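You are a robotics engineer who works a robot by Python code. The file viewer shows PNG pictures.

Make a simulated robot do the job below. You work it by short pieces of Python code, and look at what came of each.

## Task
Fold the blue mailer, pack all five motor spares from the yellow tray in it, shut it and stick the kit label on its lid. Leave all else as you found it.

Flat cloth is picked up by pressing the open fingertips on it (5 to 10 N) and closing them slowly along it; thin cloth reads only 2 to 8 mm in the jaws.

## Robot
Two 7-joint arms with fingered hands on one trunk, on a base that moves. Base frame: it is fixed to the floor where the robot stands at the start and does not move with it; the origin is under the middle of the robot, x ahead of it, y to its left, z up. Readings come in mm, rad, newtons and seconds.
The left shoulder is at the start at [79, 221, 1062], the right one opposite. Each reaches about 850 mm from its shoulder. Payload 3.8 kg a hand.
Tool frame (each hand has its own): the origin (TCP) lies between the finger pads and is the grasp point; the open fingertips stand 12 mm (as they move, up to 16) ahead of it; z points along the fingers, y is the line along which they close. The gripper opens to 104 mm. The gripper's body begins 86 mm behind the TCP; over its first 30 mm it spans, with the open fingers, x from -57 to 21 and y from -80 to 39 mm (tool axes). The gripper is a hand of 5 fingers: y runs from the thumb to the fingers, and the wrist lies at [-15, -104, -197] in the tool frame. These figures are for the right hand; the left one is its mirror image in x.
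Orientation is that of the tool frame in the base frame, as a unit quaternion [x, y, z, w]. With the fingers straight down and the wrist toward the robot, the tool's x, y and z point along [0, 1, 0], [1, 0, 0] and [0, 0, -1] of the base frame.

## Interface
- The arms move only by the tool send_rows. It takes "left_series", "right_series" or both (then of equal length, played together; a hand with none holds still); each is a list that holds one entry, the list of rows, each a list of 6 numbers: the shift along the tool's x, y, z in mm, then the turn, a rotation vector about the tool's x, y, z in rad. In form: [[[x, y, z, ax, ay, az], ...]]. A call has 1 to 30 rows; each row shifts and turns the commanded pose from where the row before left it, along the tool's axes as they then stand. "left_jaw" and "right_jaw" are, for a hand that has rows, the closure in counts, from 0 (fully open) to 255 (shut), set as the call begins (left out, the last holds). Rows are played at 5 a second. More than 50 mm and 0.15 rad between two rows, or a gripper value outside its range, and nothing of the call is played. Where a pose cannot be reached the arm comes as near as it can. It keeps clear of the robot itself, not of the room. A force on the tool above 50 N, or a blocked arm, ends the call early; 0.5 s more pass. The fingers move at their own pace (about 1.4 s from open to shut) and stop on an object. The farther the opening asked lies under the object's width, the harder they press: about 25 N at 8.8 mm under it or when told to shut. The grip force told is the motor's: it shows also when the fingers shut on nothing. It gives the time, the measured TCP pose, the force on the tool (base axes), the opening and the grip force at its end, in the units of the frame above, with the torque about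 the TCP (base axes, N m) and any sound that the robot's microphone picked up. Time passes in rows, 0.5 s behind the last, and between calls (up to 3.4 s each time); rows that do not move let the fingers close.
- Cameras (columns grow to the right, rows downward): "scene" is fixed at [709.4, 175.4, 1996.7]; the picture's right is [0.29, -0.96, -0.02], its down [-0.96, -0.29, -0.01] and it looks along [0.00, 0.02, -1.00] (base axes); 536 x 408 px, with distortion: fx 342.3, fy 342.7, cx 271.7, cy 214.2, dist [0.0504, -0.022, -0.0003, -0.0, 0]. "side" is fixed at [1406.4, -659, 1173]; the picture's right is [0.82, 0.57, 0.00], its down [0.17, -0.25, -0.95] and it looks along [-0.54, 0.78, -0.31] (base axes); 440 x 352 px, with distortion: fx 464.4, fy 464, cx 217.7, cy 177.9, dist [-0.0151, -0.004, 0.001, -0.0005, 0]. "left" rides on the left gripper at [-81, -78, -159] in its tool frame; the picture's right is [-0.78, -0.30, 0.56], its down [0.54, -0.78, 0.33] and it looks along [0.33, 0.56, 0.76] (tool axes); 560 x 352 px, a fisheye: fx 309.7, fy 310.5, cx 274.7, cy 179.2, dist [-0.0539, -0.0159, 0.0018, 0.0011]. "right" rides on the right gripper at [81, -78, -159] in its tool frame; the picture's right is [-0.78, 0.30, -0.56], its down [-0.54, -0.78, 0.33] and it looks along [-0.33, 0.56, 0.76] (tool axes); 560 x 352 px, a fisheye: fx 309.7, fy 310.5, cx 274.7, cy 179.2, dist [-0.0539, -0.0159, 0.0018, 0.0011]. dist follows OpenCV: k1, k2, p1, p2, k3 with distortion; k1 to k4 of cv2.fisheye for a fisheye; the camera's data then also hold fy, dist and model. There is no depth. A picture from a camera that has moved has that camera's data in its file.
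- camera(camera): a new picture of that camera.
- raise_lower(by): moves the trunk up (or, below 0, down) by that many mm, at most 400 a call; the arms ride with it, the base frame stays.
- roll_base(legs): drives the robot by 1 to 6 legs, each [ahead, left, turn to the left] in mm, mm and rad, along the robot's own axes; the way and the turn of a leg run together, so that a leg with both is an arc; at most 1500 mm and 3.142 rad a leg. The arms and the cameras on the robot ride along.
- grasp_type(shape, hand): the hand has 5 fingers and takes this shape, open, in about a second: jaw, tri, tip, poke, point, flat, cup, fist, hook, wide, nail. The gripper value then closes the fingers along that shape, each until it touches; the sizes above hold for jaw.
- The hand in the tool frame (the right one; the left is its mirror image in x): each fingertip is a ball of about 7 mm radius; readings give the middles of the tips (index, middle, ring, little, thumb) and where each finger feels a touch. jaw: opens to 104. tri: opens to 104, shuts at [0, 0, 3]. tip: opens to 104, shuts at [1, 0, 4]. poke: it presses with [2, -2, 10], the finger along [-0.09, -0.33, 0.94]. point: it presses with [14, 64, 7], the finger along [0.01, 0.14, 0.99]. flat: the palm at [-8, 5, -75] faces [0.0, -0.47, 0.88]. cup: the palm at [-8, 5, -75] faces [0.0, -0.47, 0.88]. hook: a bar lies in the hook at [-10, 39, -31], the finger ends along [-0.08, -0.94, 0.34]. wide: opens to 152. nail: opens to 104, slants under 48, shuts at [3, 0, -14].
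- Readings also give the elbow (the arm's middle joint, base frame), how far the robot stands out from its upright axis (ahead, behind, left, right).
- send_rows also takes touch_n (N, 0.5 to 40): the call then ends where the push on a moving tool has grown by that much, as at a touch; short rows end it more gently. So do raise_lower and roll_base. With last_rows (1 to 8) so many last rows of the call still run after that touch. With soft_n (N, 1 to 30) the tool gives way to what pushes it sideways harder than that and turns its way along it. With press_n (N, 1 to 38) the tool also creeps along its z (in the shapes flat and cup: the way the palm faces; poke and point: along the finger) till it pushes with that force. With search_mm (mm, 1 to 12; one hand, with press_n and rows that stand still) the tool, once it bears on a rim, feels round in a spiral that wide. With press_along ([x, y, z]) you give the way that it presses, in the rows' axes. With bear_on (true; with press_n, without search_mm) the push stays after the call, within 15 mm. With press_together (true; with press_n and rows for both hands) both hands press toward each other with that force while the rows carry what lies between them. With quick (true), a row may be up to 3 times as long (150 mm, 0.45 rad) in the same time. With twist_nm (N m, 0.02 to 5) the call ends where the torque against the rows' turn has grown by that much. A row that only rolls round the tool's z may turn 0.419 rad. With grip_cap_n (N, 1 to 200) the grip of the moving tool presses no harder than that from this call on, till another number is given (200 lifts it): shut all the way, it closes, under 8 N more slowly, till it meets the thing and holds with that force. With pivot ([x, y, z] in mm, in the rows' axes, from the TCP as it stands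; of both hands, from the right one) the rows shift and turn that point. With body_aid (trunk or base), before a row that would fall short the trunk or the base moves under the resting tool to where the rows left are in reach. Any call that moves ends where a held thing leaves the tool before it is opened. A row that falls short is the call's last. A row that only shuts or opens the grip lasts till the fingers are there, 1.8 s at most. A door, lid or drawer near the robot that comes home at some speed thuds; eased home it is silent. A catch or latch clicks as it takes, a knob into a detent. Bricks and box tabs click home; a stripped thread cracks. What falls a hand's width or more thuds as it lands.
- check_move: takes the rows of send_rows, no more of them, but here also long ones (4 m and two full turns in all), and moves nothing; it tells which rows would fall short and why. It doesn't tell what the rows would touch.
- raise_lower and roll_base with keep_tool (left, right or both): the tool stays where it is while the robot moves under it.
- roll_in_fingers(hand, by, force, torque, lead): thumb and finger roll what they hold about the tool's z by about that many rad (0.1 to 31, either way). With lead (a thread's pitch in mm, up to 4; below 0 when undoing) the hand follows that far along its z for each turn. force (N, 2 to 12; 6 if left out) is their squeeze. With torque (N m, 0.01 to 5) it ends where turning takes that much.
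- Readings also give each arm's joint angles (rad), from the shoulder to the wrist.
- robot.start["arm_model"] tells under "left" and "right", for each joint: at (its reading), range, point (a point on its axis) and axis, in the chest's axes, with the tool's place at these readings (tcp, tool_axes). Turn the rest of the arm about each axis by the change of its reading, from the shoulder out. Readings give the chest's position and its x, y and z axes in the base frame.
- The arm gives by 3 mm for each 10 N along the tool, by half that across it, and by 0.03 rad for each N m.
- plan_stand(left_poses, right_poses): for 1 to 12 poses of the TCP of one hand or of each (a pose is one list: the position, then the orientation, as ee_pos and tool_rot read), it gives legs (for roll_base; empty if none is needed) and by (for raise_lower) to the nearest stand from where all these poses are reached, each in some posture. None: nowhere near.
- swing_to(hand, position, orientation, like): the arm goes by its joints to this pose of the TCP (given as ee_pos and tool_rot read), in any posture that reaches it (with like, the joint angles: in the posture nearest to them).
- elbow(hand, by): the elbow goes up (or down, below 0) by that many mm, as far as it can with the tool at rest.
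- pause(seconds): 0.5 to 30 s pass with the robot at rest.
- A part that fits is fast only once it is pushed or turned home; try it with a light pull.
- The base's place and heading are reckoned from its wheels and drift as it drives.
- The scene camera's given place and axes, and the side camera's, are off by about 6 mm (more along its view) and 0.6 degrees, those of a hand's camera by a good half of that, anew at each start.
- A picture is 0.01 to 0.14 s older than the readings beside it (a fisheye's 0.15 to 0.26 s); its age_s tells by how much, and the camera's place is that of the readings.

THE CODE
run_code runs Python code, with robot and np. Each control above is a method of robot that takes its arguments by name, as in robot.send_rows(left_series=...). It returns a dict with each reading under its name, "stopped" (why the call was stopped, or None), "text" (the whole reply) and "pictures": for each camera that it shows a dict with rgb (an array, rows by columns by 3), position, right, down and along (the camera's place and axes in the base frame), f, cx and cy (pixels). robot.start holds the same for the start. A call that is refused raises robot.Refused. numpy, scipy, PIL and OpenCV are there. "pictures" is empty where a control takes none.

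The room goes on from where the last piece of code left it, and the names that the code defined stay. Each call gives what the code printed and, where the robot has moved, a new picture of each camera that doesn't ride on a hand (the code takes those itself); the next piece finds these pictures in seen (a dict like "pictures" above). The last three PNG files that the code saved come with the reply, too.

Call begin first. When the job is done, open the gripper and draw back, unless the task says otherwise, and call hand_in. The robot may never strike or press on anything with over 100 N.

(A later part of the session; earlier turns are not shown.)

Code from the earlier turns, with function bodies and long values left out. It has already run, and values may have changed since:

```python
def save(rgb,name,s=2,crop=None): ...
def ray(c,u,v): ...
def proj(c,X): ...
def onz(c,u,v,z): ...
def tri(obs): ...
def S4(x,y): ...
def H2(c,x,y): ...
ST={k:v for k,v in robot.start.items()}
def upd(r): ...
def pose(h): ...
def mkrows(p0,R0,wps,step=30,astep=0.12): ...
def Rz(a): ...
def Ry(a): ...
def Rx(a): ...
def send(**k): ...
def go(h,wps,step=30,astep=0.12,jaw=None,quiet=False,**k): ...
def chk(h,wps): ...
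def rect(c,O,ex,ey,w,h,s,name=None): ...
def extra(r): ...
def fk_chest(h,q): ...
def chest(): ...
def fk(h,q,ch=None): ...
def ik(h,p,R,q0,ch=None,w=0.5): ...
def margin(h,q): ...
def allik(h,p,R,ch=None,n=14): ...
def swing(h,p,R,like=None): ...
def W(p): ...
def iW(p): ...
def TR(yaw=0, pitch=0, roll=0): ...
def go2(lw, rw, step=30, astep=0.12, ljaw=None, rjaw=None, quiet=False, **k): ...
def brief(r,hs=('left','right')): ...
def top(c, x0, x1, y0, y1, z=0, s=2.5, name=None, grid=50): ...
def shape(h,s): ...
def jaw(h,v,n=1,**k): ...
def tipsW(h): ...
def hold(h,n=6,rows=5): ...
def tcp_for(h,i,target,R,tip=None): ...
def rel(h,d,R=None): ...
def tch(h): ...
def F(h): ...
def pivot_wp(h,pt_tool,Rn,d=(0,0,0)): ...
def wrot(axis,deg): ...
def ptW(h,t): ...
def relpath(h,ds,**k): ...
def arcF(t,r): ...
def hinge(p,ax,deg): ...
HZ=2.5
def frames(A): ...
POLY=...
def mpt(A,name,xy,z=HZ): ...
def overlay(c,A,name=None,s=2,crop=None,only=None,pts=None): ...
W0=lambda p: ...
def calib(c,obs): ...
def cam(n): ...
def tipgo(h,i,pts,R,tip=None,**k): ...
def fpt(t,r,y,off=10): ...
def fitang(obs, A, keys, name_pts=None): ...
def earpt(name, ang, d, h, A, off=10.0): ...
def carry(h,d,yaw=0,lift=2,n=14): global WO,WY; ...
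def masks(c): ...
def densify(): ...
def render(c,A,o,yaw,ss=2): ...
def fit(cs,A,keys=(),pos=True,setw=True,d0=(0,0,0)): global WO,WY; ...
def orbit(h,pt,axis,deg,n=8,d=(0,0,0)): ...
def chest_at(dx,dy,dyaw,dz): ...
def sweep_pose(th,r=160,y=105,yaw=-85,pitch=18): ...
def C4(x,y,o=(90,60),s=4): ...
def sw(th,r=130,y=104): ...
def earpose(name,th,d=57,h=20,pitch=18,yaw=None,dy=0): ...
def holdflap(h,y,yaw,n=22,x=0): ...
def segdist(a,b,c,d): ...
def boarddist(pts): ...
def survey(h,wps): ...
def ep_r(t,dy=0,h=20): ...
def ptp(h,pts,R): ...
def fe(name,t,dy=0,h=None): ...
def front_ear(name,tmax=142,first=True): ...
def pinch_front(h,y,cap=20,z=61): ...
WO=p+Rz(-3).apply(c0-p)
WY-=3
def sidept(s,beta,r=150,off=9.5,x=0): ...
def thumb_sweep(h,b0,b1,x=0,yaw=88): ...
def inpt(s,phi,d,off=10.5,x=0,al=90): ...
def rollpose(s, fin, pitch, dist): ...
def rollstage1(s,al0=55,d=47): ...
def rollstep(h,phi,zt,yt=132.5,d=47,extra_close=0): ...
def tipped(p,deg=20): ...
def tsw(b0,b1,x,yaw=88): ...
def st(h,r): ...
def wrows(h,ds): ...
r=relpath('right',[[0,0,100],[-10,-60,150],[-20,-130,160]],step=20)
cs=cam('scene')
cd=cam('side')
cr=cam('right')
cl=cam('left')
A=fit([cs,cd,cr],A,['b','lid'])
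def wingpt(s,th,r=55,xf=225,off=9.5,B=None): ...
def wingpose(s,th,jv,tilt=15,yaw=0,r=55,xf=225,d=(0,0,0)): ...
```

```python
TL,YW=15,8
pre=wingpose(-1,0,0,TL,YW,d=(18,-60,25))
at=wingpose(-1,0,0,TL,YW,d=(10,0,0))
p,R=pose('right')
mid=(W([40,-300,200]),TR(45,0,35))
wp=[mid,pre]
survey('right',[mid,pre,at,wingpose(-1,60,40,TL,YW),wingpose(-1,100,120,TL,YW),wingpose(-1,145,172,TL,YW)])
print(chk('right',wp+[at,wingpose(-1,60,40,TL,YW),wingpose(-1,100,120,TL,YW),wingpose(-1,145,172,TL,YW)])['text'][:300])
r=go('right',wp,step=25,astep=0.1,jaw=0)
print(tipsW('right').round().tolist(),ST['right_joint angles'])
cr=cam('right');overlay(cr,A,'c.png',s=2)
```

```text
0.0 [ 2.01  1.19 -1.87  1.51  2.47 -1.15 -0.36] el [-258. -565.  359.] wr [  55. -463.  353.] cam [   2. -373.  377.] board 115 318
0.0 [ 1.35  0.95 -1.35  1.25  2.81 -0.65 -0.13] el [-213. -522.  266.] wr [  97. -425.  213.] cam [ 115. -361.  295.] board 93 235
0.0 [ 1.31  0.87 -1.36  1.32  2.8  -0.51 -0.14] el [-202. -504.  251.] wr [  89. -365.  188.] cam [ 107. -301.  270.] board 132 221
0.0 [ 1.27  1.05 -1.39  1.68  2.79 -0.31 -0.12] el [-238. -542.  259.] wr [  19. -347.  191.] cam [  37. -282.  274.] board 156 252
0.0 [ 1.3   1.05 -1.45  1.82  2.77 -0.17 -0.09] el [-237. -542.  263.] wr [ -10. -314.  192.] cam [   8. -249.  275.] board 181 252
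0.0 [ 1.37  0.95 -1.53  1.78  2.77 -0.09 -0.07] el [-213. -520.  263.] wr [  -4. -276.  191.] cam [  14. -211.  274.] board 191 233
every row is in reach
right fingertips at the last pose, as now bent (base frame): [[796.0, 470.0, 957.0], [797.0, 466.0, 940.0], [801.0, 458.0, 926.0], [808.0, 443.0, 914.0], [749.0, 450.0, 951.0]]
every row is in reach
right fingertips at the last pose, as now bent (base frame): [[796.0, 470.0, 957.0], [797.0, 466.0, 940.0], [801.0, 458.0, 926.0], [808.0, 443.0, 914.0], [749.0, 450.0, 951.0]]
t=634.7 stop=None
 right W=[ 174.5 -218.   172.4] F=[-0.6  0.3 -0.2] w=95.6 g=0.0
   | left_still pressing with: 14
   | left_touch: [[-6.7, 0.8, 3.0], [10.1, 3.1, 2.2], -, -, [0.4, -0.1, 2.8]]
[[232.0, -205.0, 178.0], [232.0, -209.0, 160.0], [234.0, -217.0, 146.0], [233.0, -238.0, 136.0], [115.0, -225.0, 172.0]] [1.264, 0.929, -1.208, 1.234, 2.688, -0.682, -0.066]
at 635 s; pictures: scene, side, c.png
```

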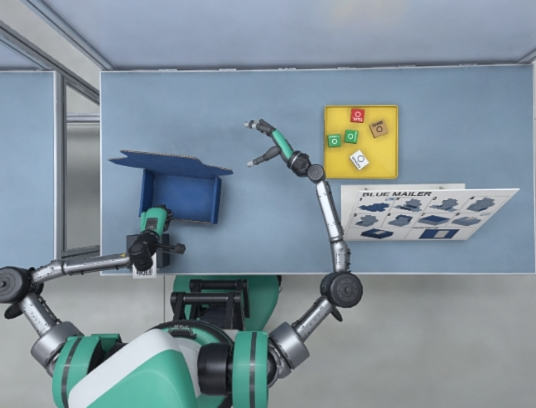

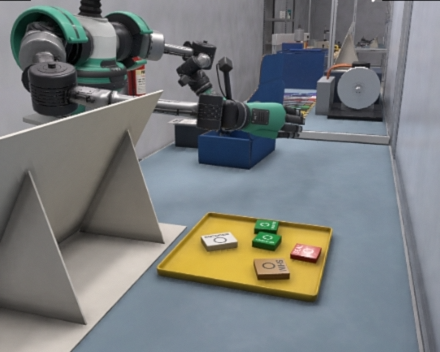

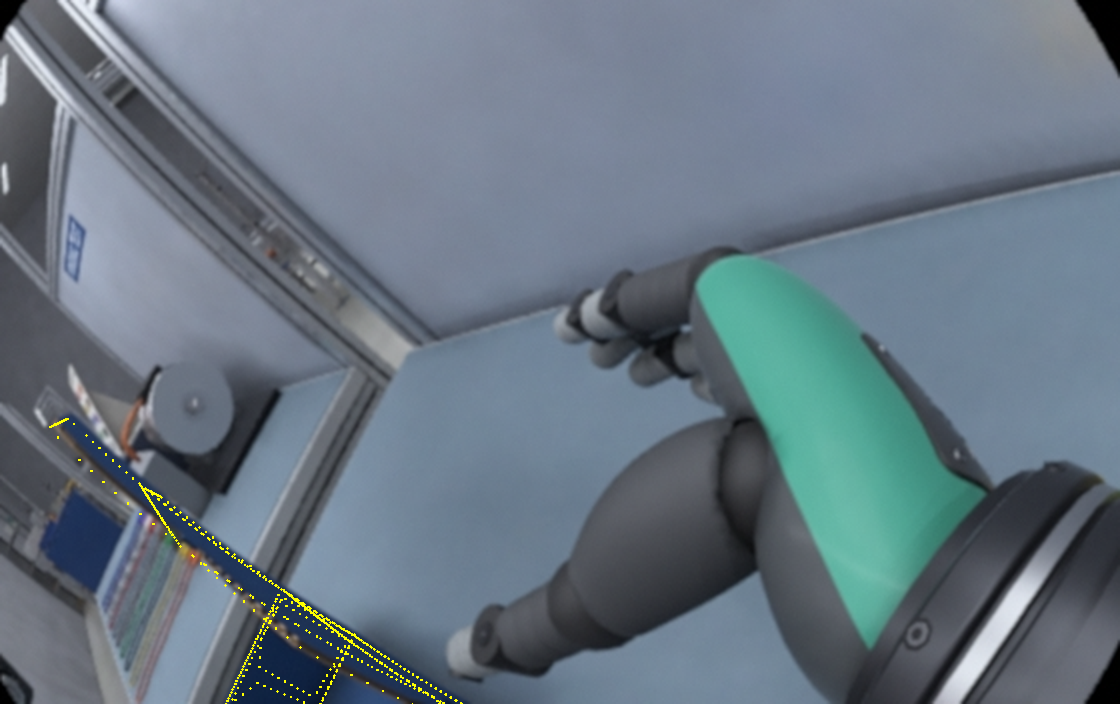

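```python
r=go('right',[at]+[wingpose(-1,t,0,TL,YW,r=53) for t in range(0,61,10)],step=12,astep=0.08)
print(tipsW('right').round().tolist(),F('left'))
cr=cam('right');cl=cam('left');cs=cam('scene')
B={**A,'wr':60}
overlay(cr,B,'c.png',s=2);overlay(cl,B,'b.png',s=2);overlay(cs,B,'a.png',s=4,crop=(100,100,320,260))
```

```text
t=640.0 stop=None
 right W=[ 105.3 -138.6  156. ] F=[ 2.8 -2.5  0.6] w=91.7 g=0.1
   | left_still pressing with: 14
   | left_touch: [[-7.2, -0.6, 2.8], [8.8, 2.4, 2.3], -, -, [1.1, -2.1, 1.9]]
   | right_touch: [-, -, -, -, [3.2, -62.5, 8.5]]
[[163.0, -126.0, 161.0], [163.0, -130.0, 144.0], [165.0, -137.0, 130.0], [164.0, -159.0, 119.0], [49.0, -146.0, 156.0]] [-4.7  1.6 13.5]
at 641 s; pictures: scene, side, c.png, b.png, a.png
```

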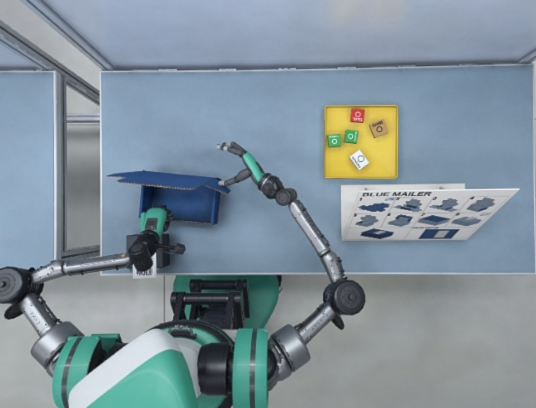

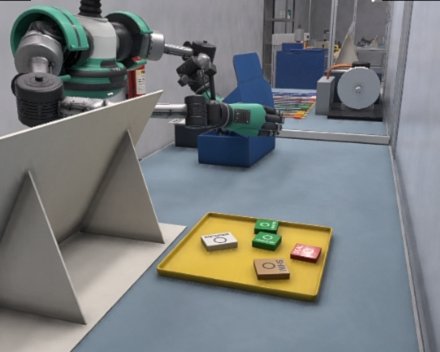

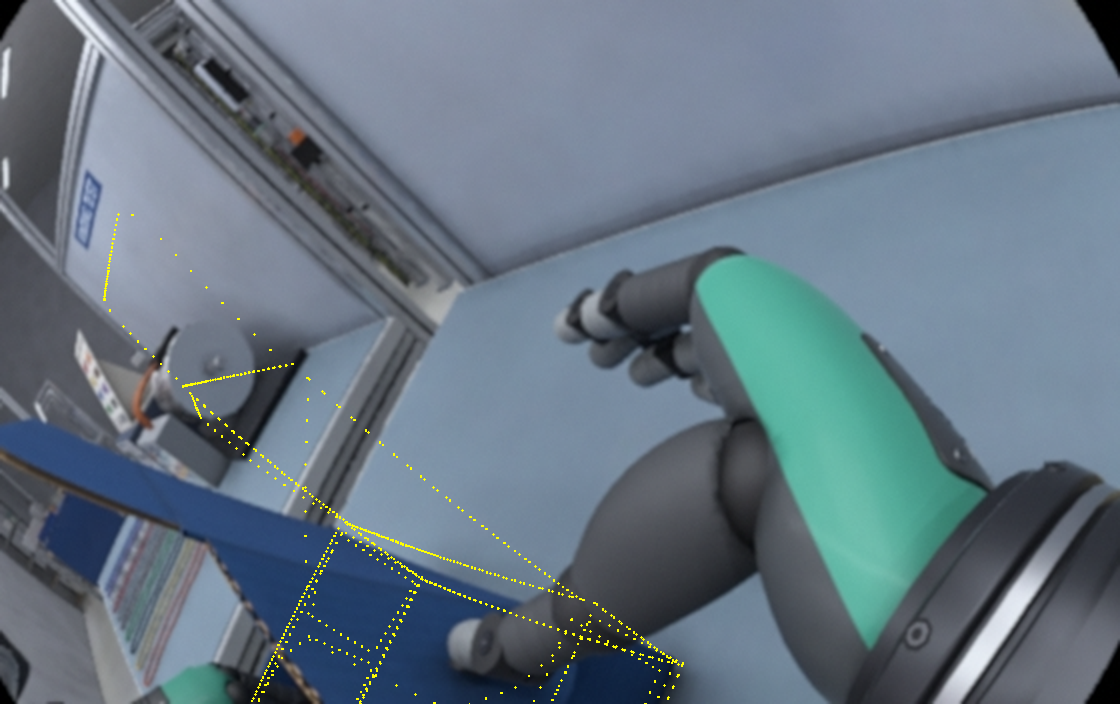

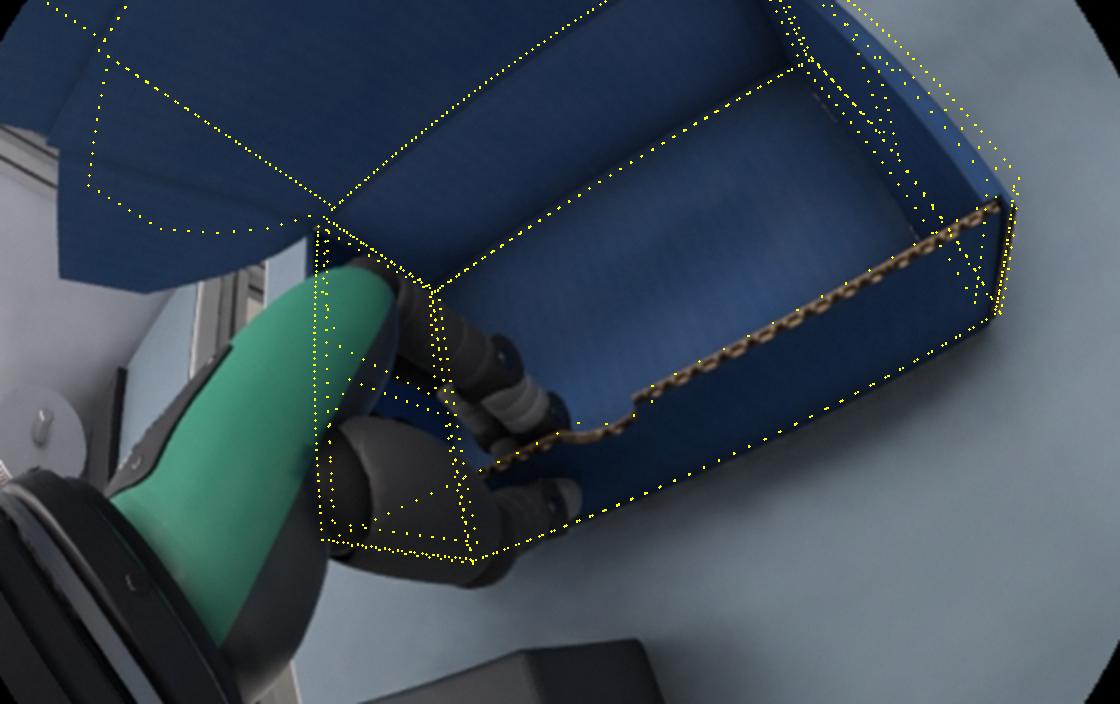

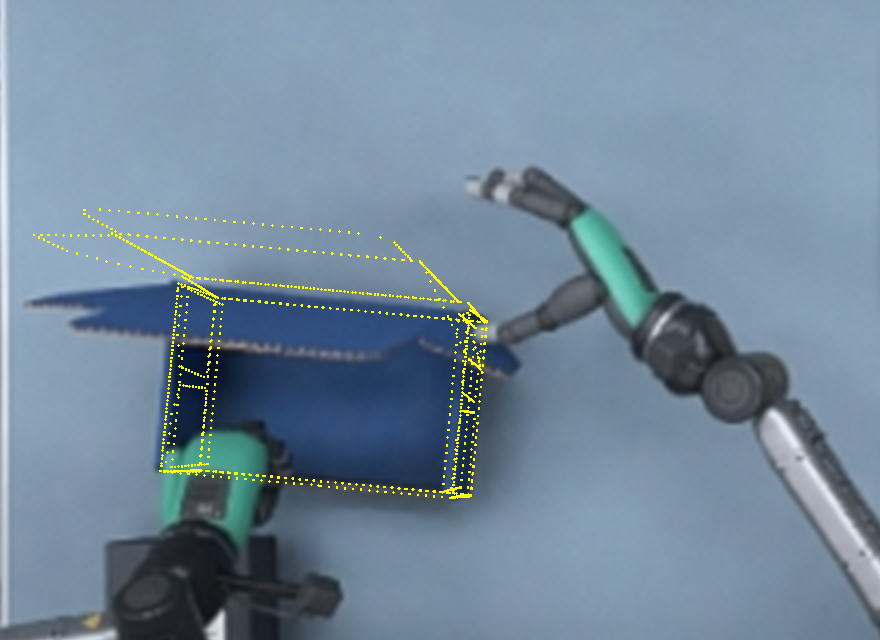

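```python
cd=cam('side')
B=fit([cs,cd,cl,cr],{**A,'b':90,'lid':15,'wr':30},['b','lid','wr'],setw=False)
overlay(cr,B,'c.png',s=2);overlay(cs,B,'a.png',s=4,crop=(100,100,320,260))
T=frames(B);print(np.linalg.inv(T['wr'])@np.r_[tipsW('right')[4],1])
```

```text
fit [-1.4  6.7  0.2] {'b': np.float64(92.0), 'lid': np.float64(12.7), 'wr': np.float64(35.5)} 8200
[ 233.57 -142.11  -14.35    1.  ]
at 643 s; pictures: c.png, a.png
```

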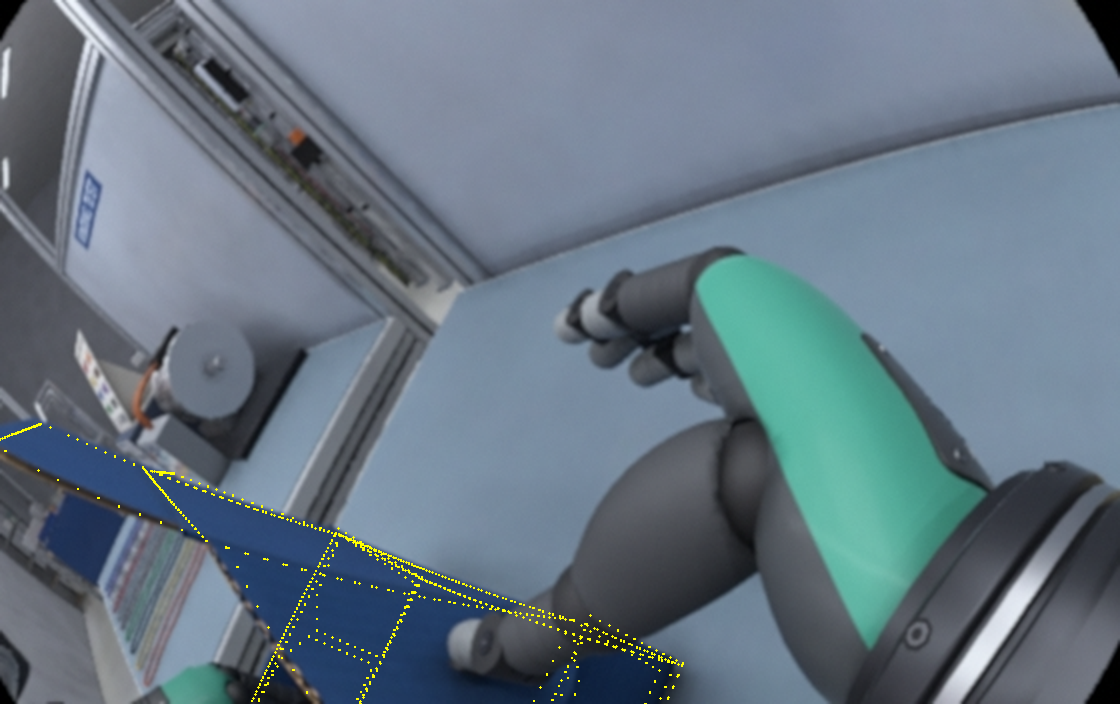

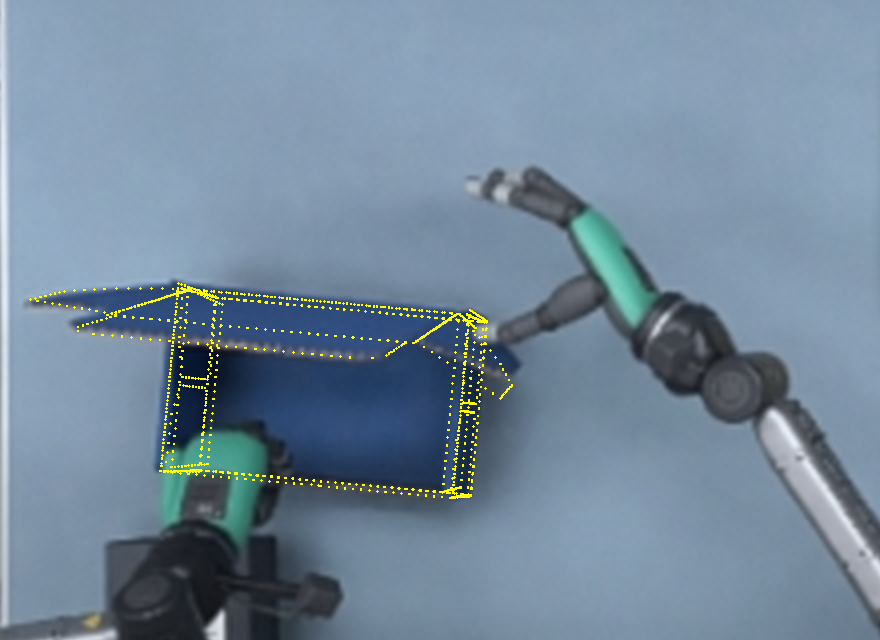

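```python
def wingpose2(s,th,jv,lean,r=54,xf=222,tilt=15,yaw=8,d=(0,0,0)):
    dist=118.5-0.407*jv
    b=min(90,86+lean);B={**A,'b':b,'lid':86+lean-b}
    R=TR(-s*yaw,0,-s*(90-tilt));t=np.array([0,-dist/2,2.3])
    return W(wingpt(s,th,r,xf,B=B)+np.array(d))-R.apply(t),R
sched=[(30,17),(40,17),(50,17),(60,16),(70,14),(80,12),(90,9)]
wp=[wingpose2(-1,t,0,l) for t,l in sched]
print([iW(p+R.apply([0,-59.3,2.3])).round().tolist() for p,R in wp])
r=go('right',wp,step=10,astep=0.08)
print(tipsW('right').round().tolist(),F('left'))
cr=cam('right');cl=cam('left');cs=cam('scene')
B={**A,'b':90,'lid':5,'wr':90}
overlay(cr,B,'c.png',s=2);overlay(cl,None,'b.png',s=2);overlay(cs,B,'a.png',s=4,crop=(100,100,320,260))
```

```text
[[43.0, -161.0, 143.0], [35.0, -157.0, 141.0], [27.0, -151.0, 139.0], [21.0, -145.0, 138.0], [18.0, -137.0, 139.0], [16.0, -128.0, 141.0], [16.0, -119.0, 144.0]]
t=647.0 stop=None
 right W=[  76.  -112.5  142.1] F=[ 1.3 -2.2 -0.5] w=92.3 g=0.0
   | left_still pressing with: 14
   | left_touch: [[-7.7, 1.6, 2.8], [9.0, 3.2, 1.1], -, -, [0.0, -1.7, 2.1]]
   | right_touch: [-, -, -, -, [2.5, -58.4, 9.4]]
[[133.0, -100.0, 148.0], [134.0, -104.0, 130.0], [136.0, -111.0, 116.0], [135.0, -133.0, 106.0], [22.0, -118.0, 140.0]] [-1.1  1.3 12.4]
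at 648 s; pictures: scene, side, c.png, b.png, a.png
```

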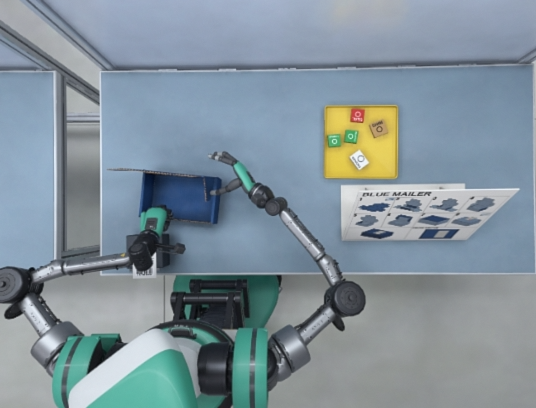

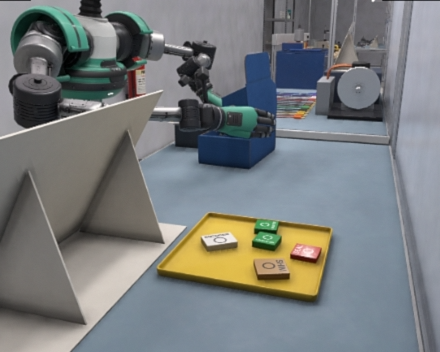

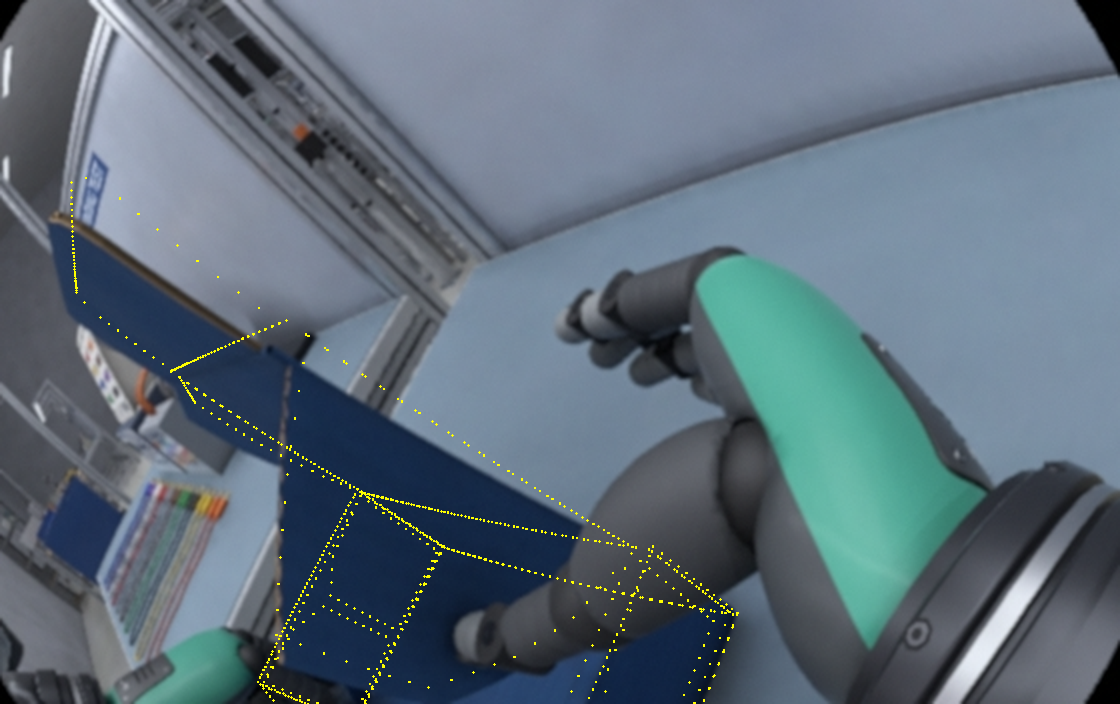

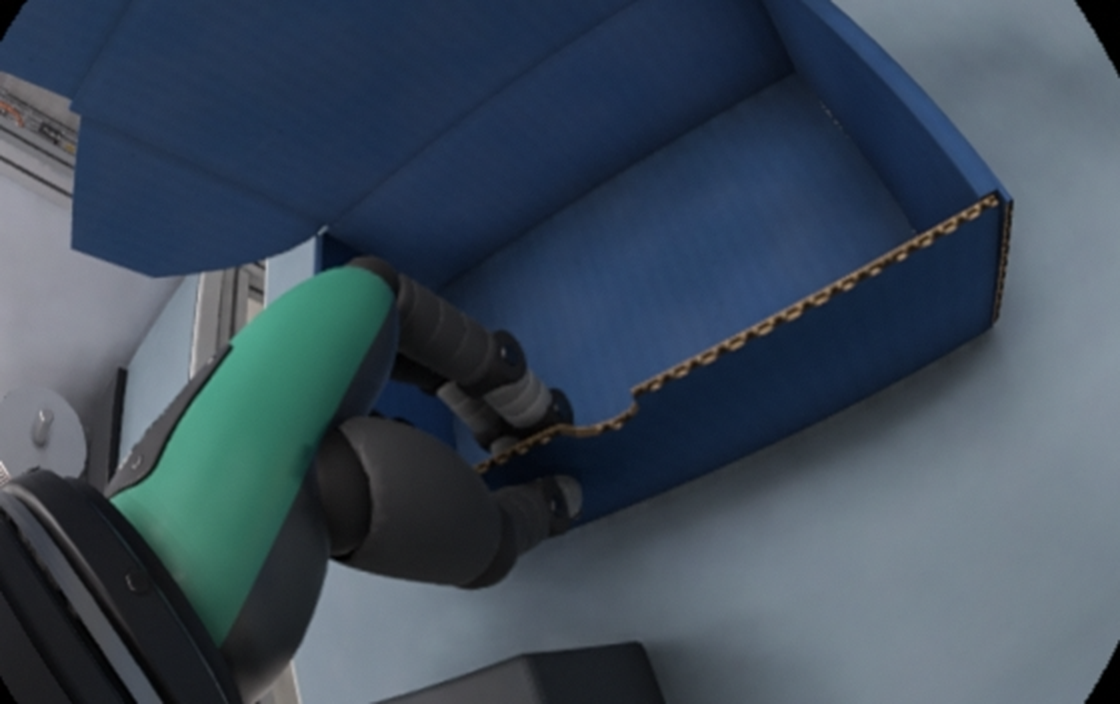

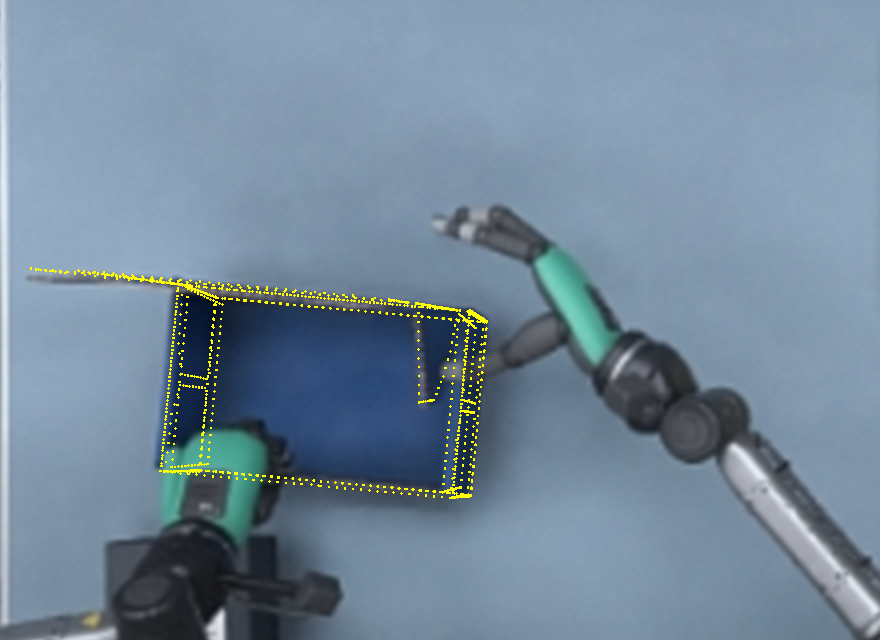

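```python
def wingstep(h,th,lean,gap=0,r=54,xf=225,tilt=15,yaw=8):
    s=1 if h=='left' else -1
    b=min(90,86+lean);B={**A,'b':b,'lid':86+lean-b}
    t=wingpt(s,th,r,xf,B=B);f=mpt(B,'lid',(xf,0),HZ-9.5-gap)
    dist=(f[0]-t[0])/np.cos(np.radians(yaw));jv=np.clip((118.5-dist)/0.407,0,255)
    rr=go(h,[wingpose2(s,th,jv,lean,r,xf,tilt,yaw)],step=5,astep=0.03,jaw=round(jv),quiet=True)
    print(th,round(jv),tipsW(h)[[0,1,4]].round().tolist(),F(h),ST[h+'_width'],ST[h+'_grasp_force'],[l for l in extra(rr) if l.startswith(h+'_touch') or 'heard' in l],rr['stopped'])
    return rr
for th,lean,gap in[(95,9,28),(102,8,12),(112,7,4),(122,6,1),(132,5,0)]:
    r=wingstep('right',th,lean,gap)
cr=cam('right');cl=cam('left');cs=cam('scene')
B={**A,'b':90,'lid':1,'wr':132}
overlay(cr,B,'c.png',s=2);overlay(cs,B,'a.png',s=4,crop=(100,100,320,260))
```

```text
95 63 [[105.0, -99.0, 152.0], [106.0, -104.0, 137.0], [13.0, -115.0, 147.0]] [-0.3 -0.1 -0.6] 78.1 0.0 ['right_touch: [-, -, -, -, [3.2, -53.0, 10.3]]'] None
102 102 [[90.0, -93.0, 152.0], [94.0, -98.0, 136.0], [17.0, -106.0, 147.0]] [-2.  -1.7  0.9] 62.5 0.0 ['right_touch: [-, -, -, -, [3.4, -40.4, 9.2]]'] None
112 125 [[87.0, -88.0, 155.0], [87.0, -93.0, 139.0], [18.0, -100.0, 147.0]] [ 2.5 -3.   0.4] 51.1 7.0 ['right_touch: [[6.9, 30.8, 4.4], [-10.6, 29.2, 3.6], [-27.1, 27.9, -0.4], -, [0.5, -39.3, 10.6]]'] None
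122 139 [[89.0, -79.0, 157.0], [89.0, -83.0, 140.0], [21.0, -91.0, 149.0]] [ 3.7 -5.9  0.6] 50.3 11.8 ['right_touch: [[6.2, 29.5, 4.6], [-11.3, 29.6, 3.9], [-27.3, 28.2, 1.2], -, [1.1, -37.8, 10.8]]'] None
132 152 [[89.0, -69.0, 155.0], [91.0, -74.0, 139.0], [25.0, -80.0, 149.0]] [ 6.2 -7.7  0.6] 46.3 13.4 ['right_touch: [[5.8, 29.4, 4.5], [-10.9, 28.3, 3.5], [-26.8, 26.7, 0.5], -, [2.8, -36.9, 10.9]]'] None
at 655 s; pictures: scene, side, c.png, a.png
```

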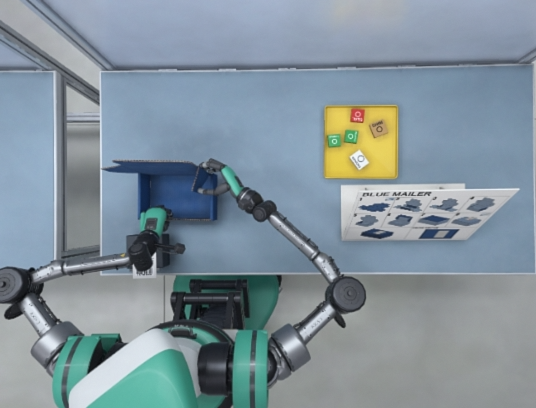

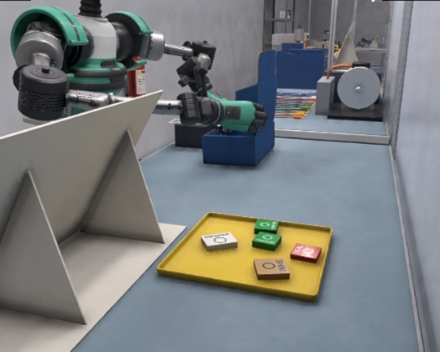

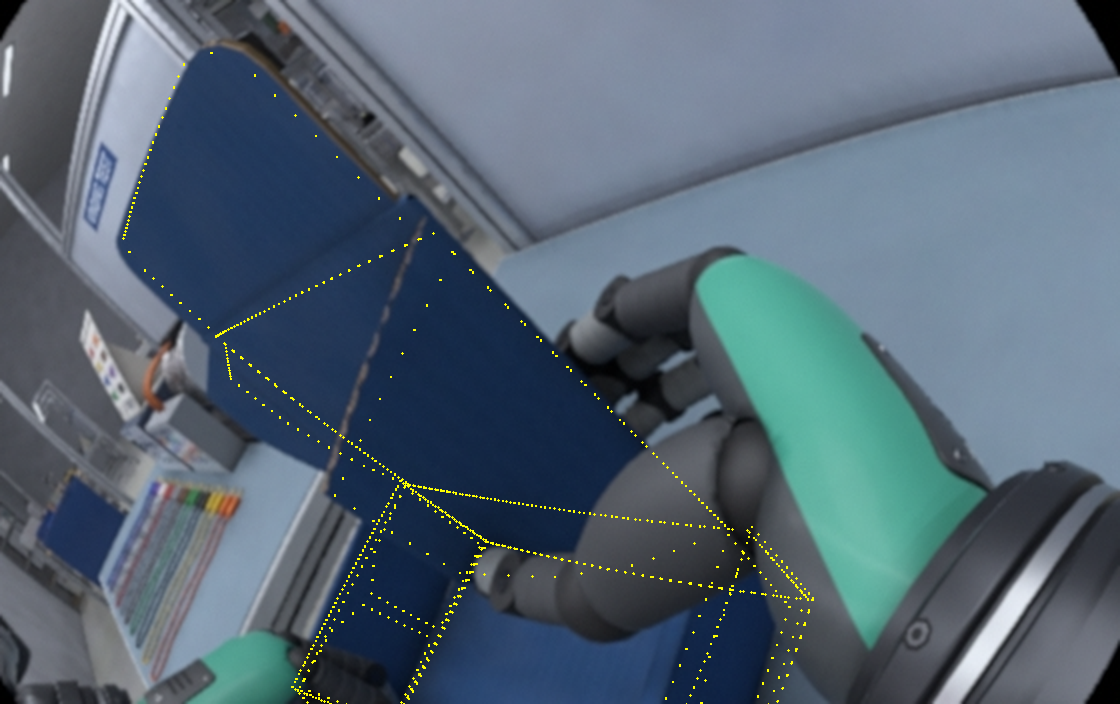

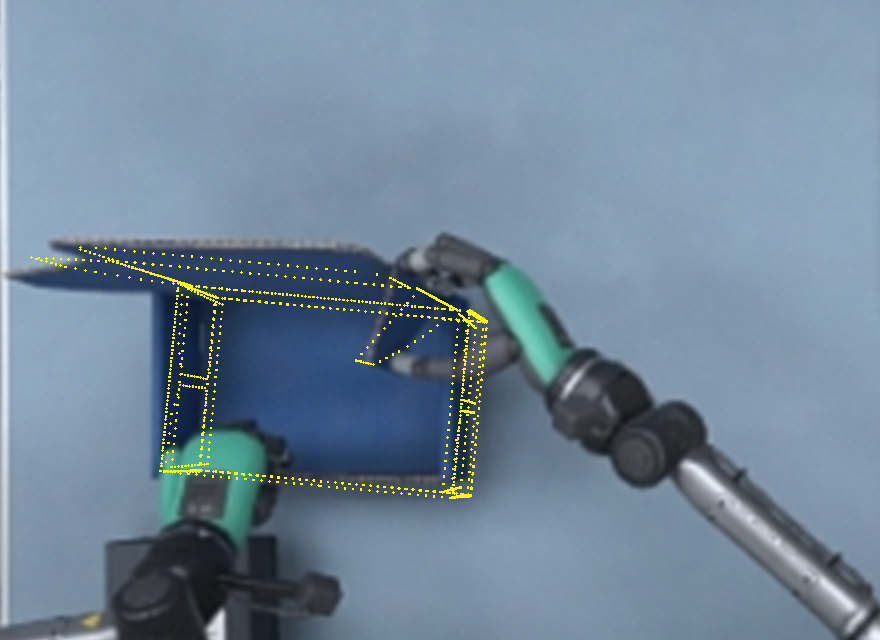

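```python
cd=cam('side')
B=fit([cs,cd,cl,cr],{**A,'b':90,'lid':0,'wr':120},['b','lid','wr'],d0=(5,12,5))
overlay(cr,B,'c.png',s=2);overlay(cs,B,'a.png',s=4,crop=(100,100,320,260));overlay(cl,B,'b.png',s=2)
T=frames(B);print(np.linalg.inv(T['wr'])@np.r_[tipsW('right')[4],1],np.linalg.inv(T['lid'])@np.r_[tipsW('right')[0],1],np.linalg.inv(T['lid'])@np.r_[tipsW('right')[1],1])
print(WO,WY,tipsW('left').round().tolist(),F('left'))
```

```text
fit [ 2.  12.3  5.7] {'b': np.float64(89.9), 'lid': np.float64(0.2), 'wr': np.float64(122.1)} 9548
[ 222.55 -170.64  -17.48    1.  ] [228.51 -89.32  -0.22   1.  ] [212.45 -94.59  -1.8    1.  ]
[688.96 522.55 801.  ] 16.827199051971906 [[-67.0, 23.0, 50.0], [-66.0, 43.0, 52.0], [-79.0, 57.0, 119.0], [-81.0, 68.0, 123.0], [-80.0, 33.0, 51.0]] [-3.4  6.  12.9]
at 655 s; pictures: c.png, a.png, b.png
```

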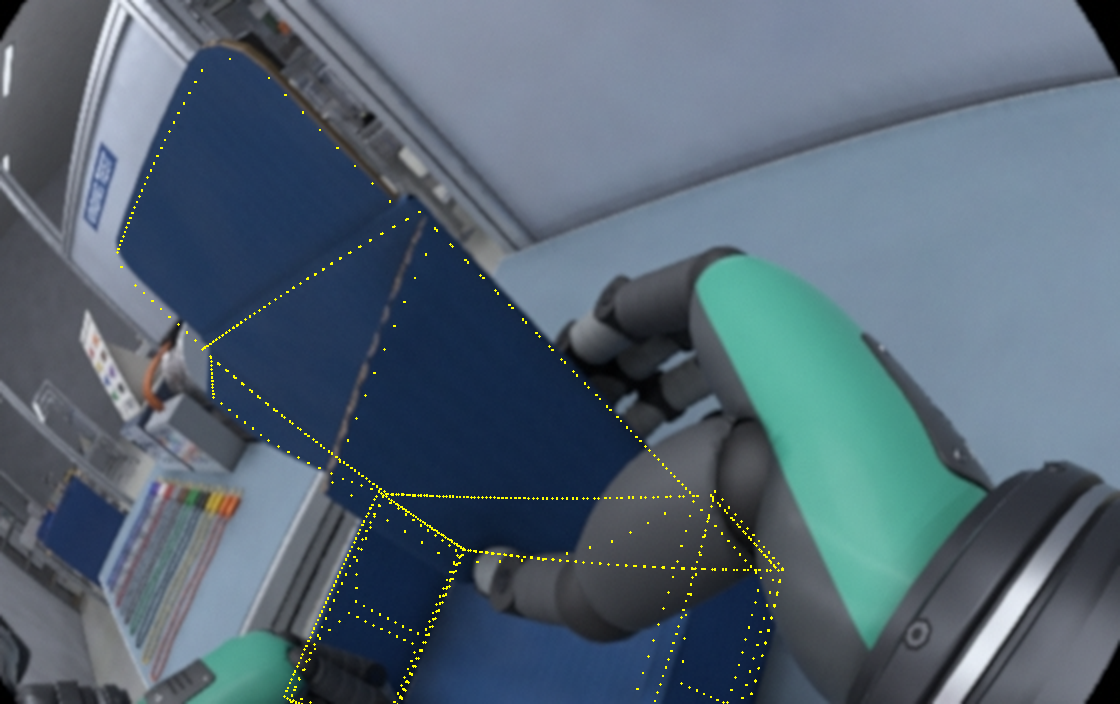

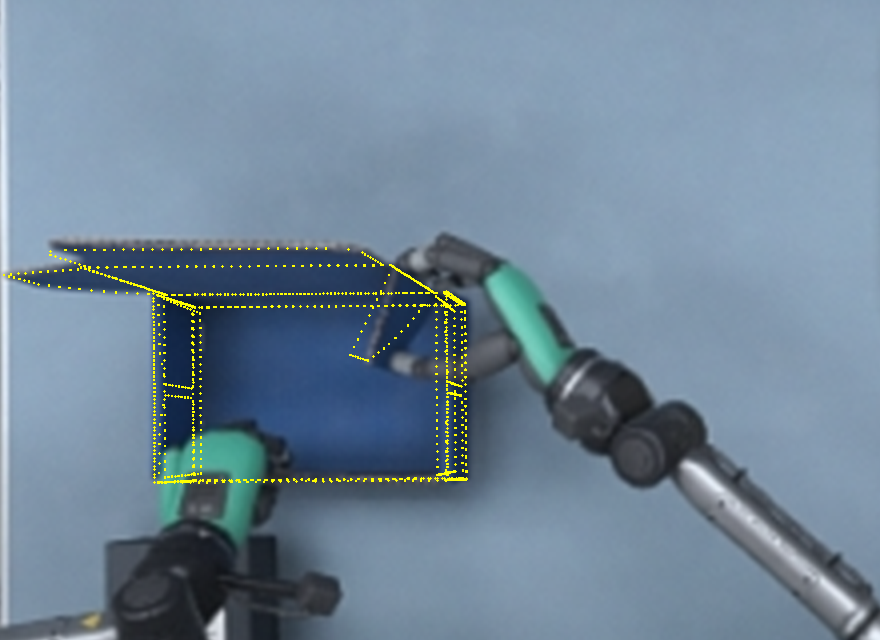

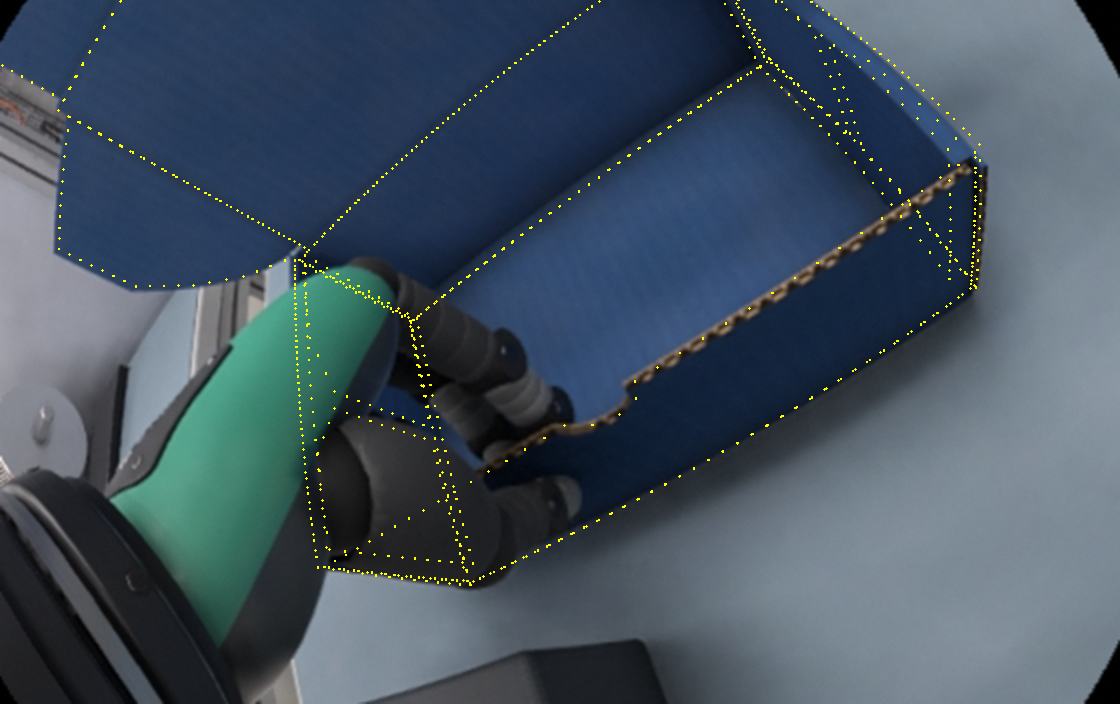

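```python
A.update(b=90,lid=0)
ft=tipsW('right')[:2].mean(0)
wp=orbit('right',ft,[0,0,1],-26,n=9,d=(1.5,-2,0))
print(chk('right',wp)['text'][:100])
r=go('right',wp[:5],step=5,astep=0.04,jaw=200,grip_cap_n=11)
print(tipsW('right').round().tolist(),F('left'))
cs=cam('scene');cr=cam('right')
B={**A,'wr':128}
overlay(cr,B,'c.png',s=2);overlay(cs,B,'a.png',s=4,crop=(100,100,320,260))
```

```text
every row is in reach
right fingertips at the last pose, as now bent (base frame): [[788.0, 463.0, 955.0], [787.0, 457.0, 939.0], [785.0, 450.0, 924.0], [780.0, 435.0, 913.0], [722.0, 467.0, 950.0]]
every row is in reach
right fingertips at the last pose, as now bent (base frame): [[788.0, 463.0, 9
t=657.7 stop=None
 right W=[ 46.2 -84.7 151.4] F=[ 5.9 -5.3  0.8] w=45.8 g=11.1
   | left_still pressing with: 14
   | left_touch: [[-8.7, 0.4, 3.1], [9.7, 2.3, 0.6], -, -, [1.4, -2.1, 2.4]]
   | right_touch: [[6.1, 24.7, 3.5], [-10.9, 25.6, 2.2], [-28.3, 28.2, -0.9], [-41.1, 27.9, -9.2], [3.3, -31.6, 11.2]]
[[77.0, -85.0, 156.0], [78.0, -91.0, 140.0], [78.0, -98.0, 125.0], [70.0, -113.0, 115.0], [17.0, -76.0, 150.0]] [-4.9  6.8 14.9]
at 658 s; pictures: scene, side, c.png, a.png
```

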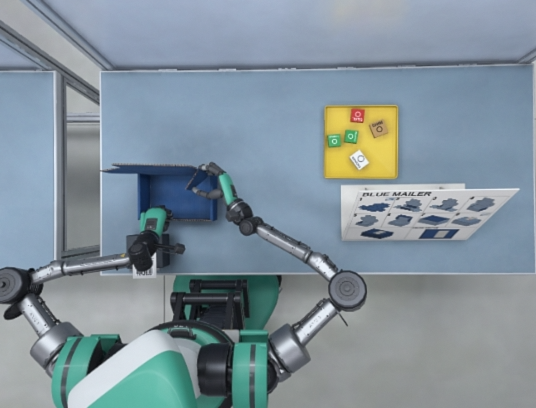

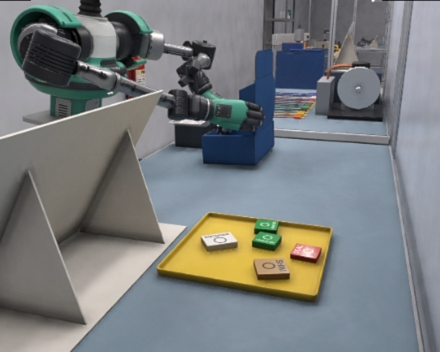

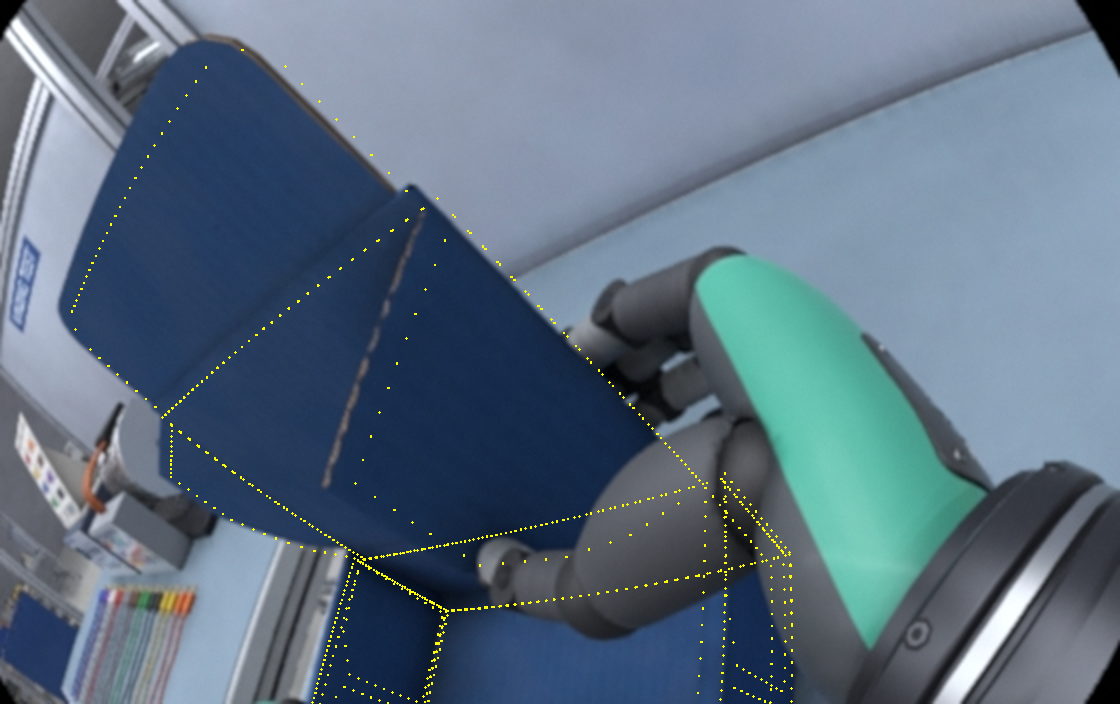

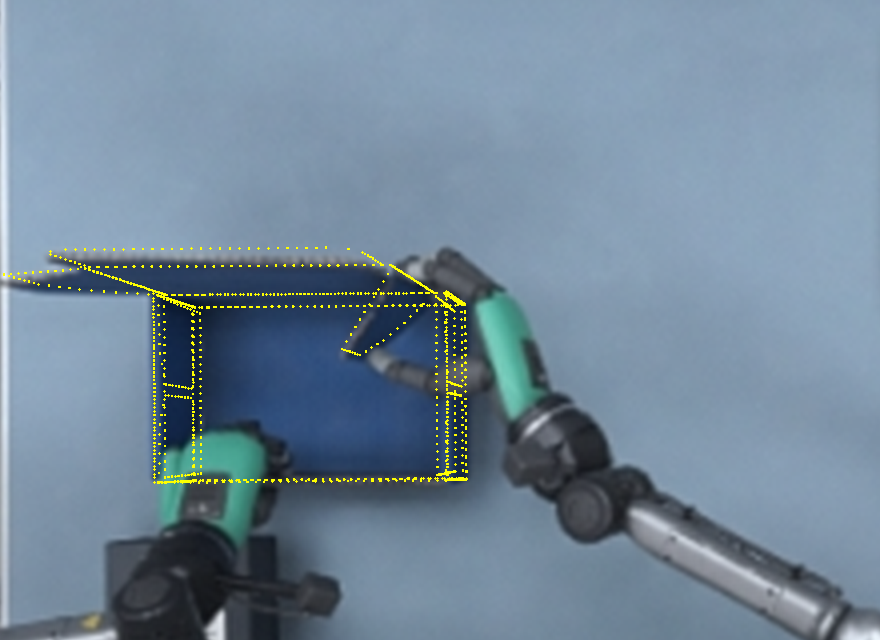

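```python
ft=tipsW('right')[:2].mean(0)
wp=orbit('right',ft,[0,0,1],-16,n=6,d=(3,-3,0))
print(chk('right',wp)['text'][:100])
r=go('right',wp,step=5,astep=0.04)
print(tipsW('right').round().tolist(),F('left'))
upd(robot.pause(seconds=1.5))
cs=cam('scene');cr=cam('right')
B={**A,'wr':142}
overlay(cr,B,'c.png',s=2);overlay(cs,B,'a.png',s=4,crop=(100,100,320,260))
```

```text
every row is in reach
right fingertips at the last pose, as now bent (base frame): [[788.0, 461.0, 955.0], [789.0, 456.0, 938.0], [788.0, 449.0, 924.0], [781.0, 433.0, 913.0], [728.0, 470.0, 950.0]]
every row is in reach
right fingertips at the last pose, as now bent (base frame): [[788.0, 461.0, 9
t=660.5 stop=None
 right W=[ 48.  -82.4 149.3] F=[ 3.5 -6.3 -0.2] w=40.4 g=11.2
   | left_still pressing with: 14
   | left_touch: [[-7.0, 1.7, 3.7], [9.5, 1.4, 1.7], -, -, [0.5, -2.3, 2.3]]
   | right_touch: [[7.7, 30.9, -19.4], [-11.7, 24.5, 2.7], [-28.3, 29.6, -0.4], [-40.9, 30.9, -7.2], [0.3, -29.2, 8.6]]
[[74.0, -89.0, 154.0], [74.0, -94.0, 138.0], [75.0, -103.0, 123.0], [63.0, -116.0, 113.0], [23.0, -67.0, 146.0]] [-5.1  4.7 14.2]
at 662 s; pictures: scene, side, c.png, a.png
```

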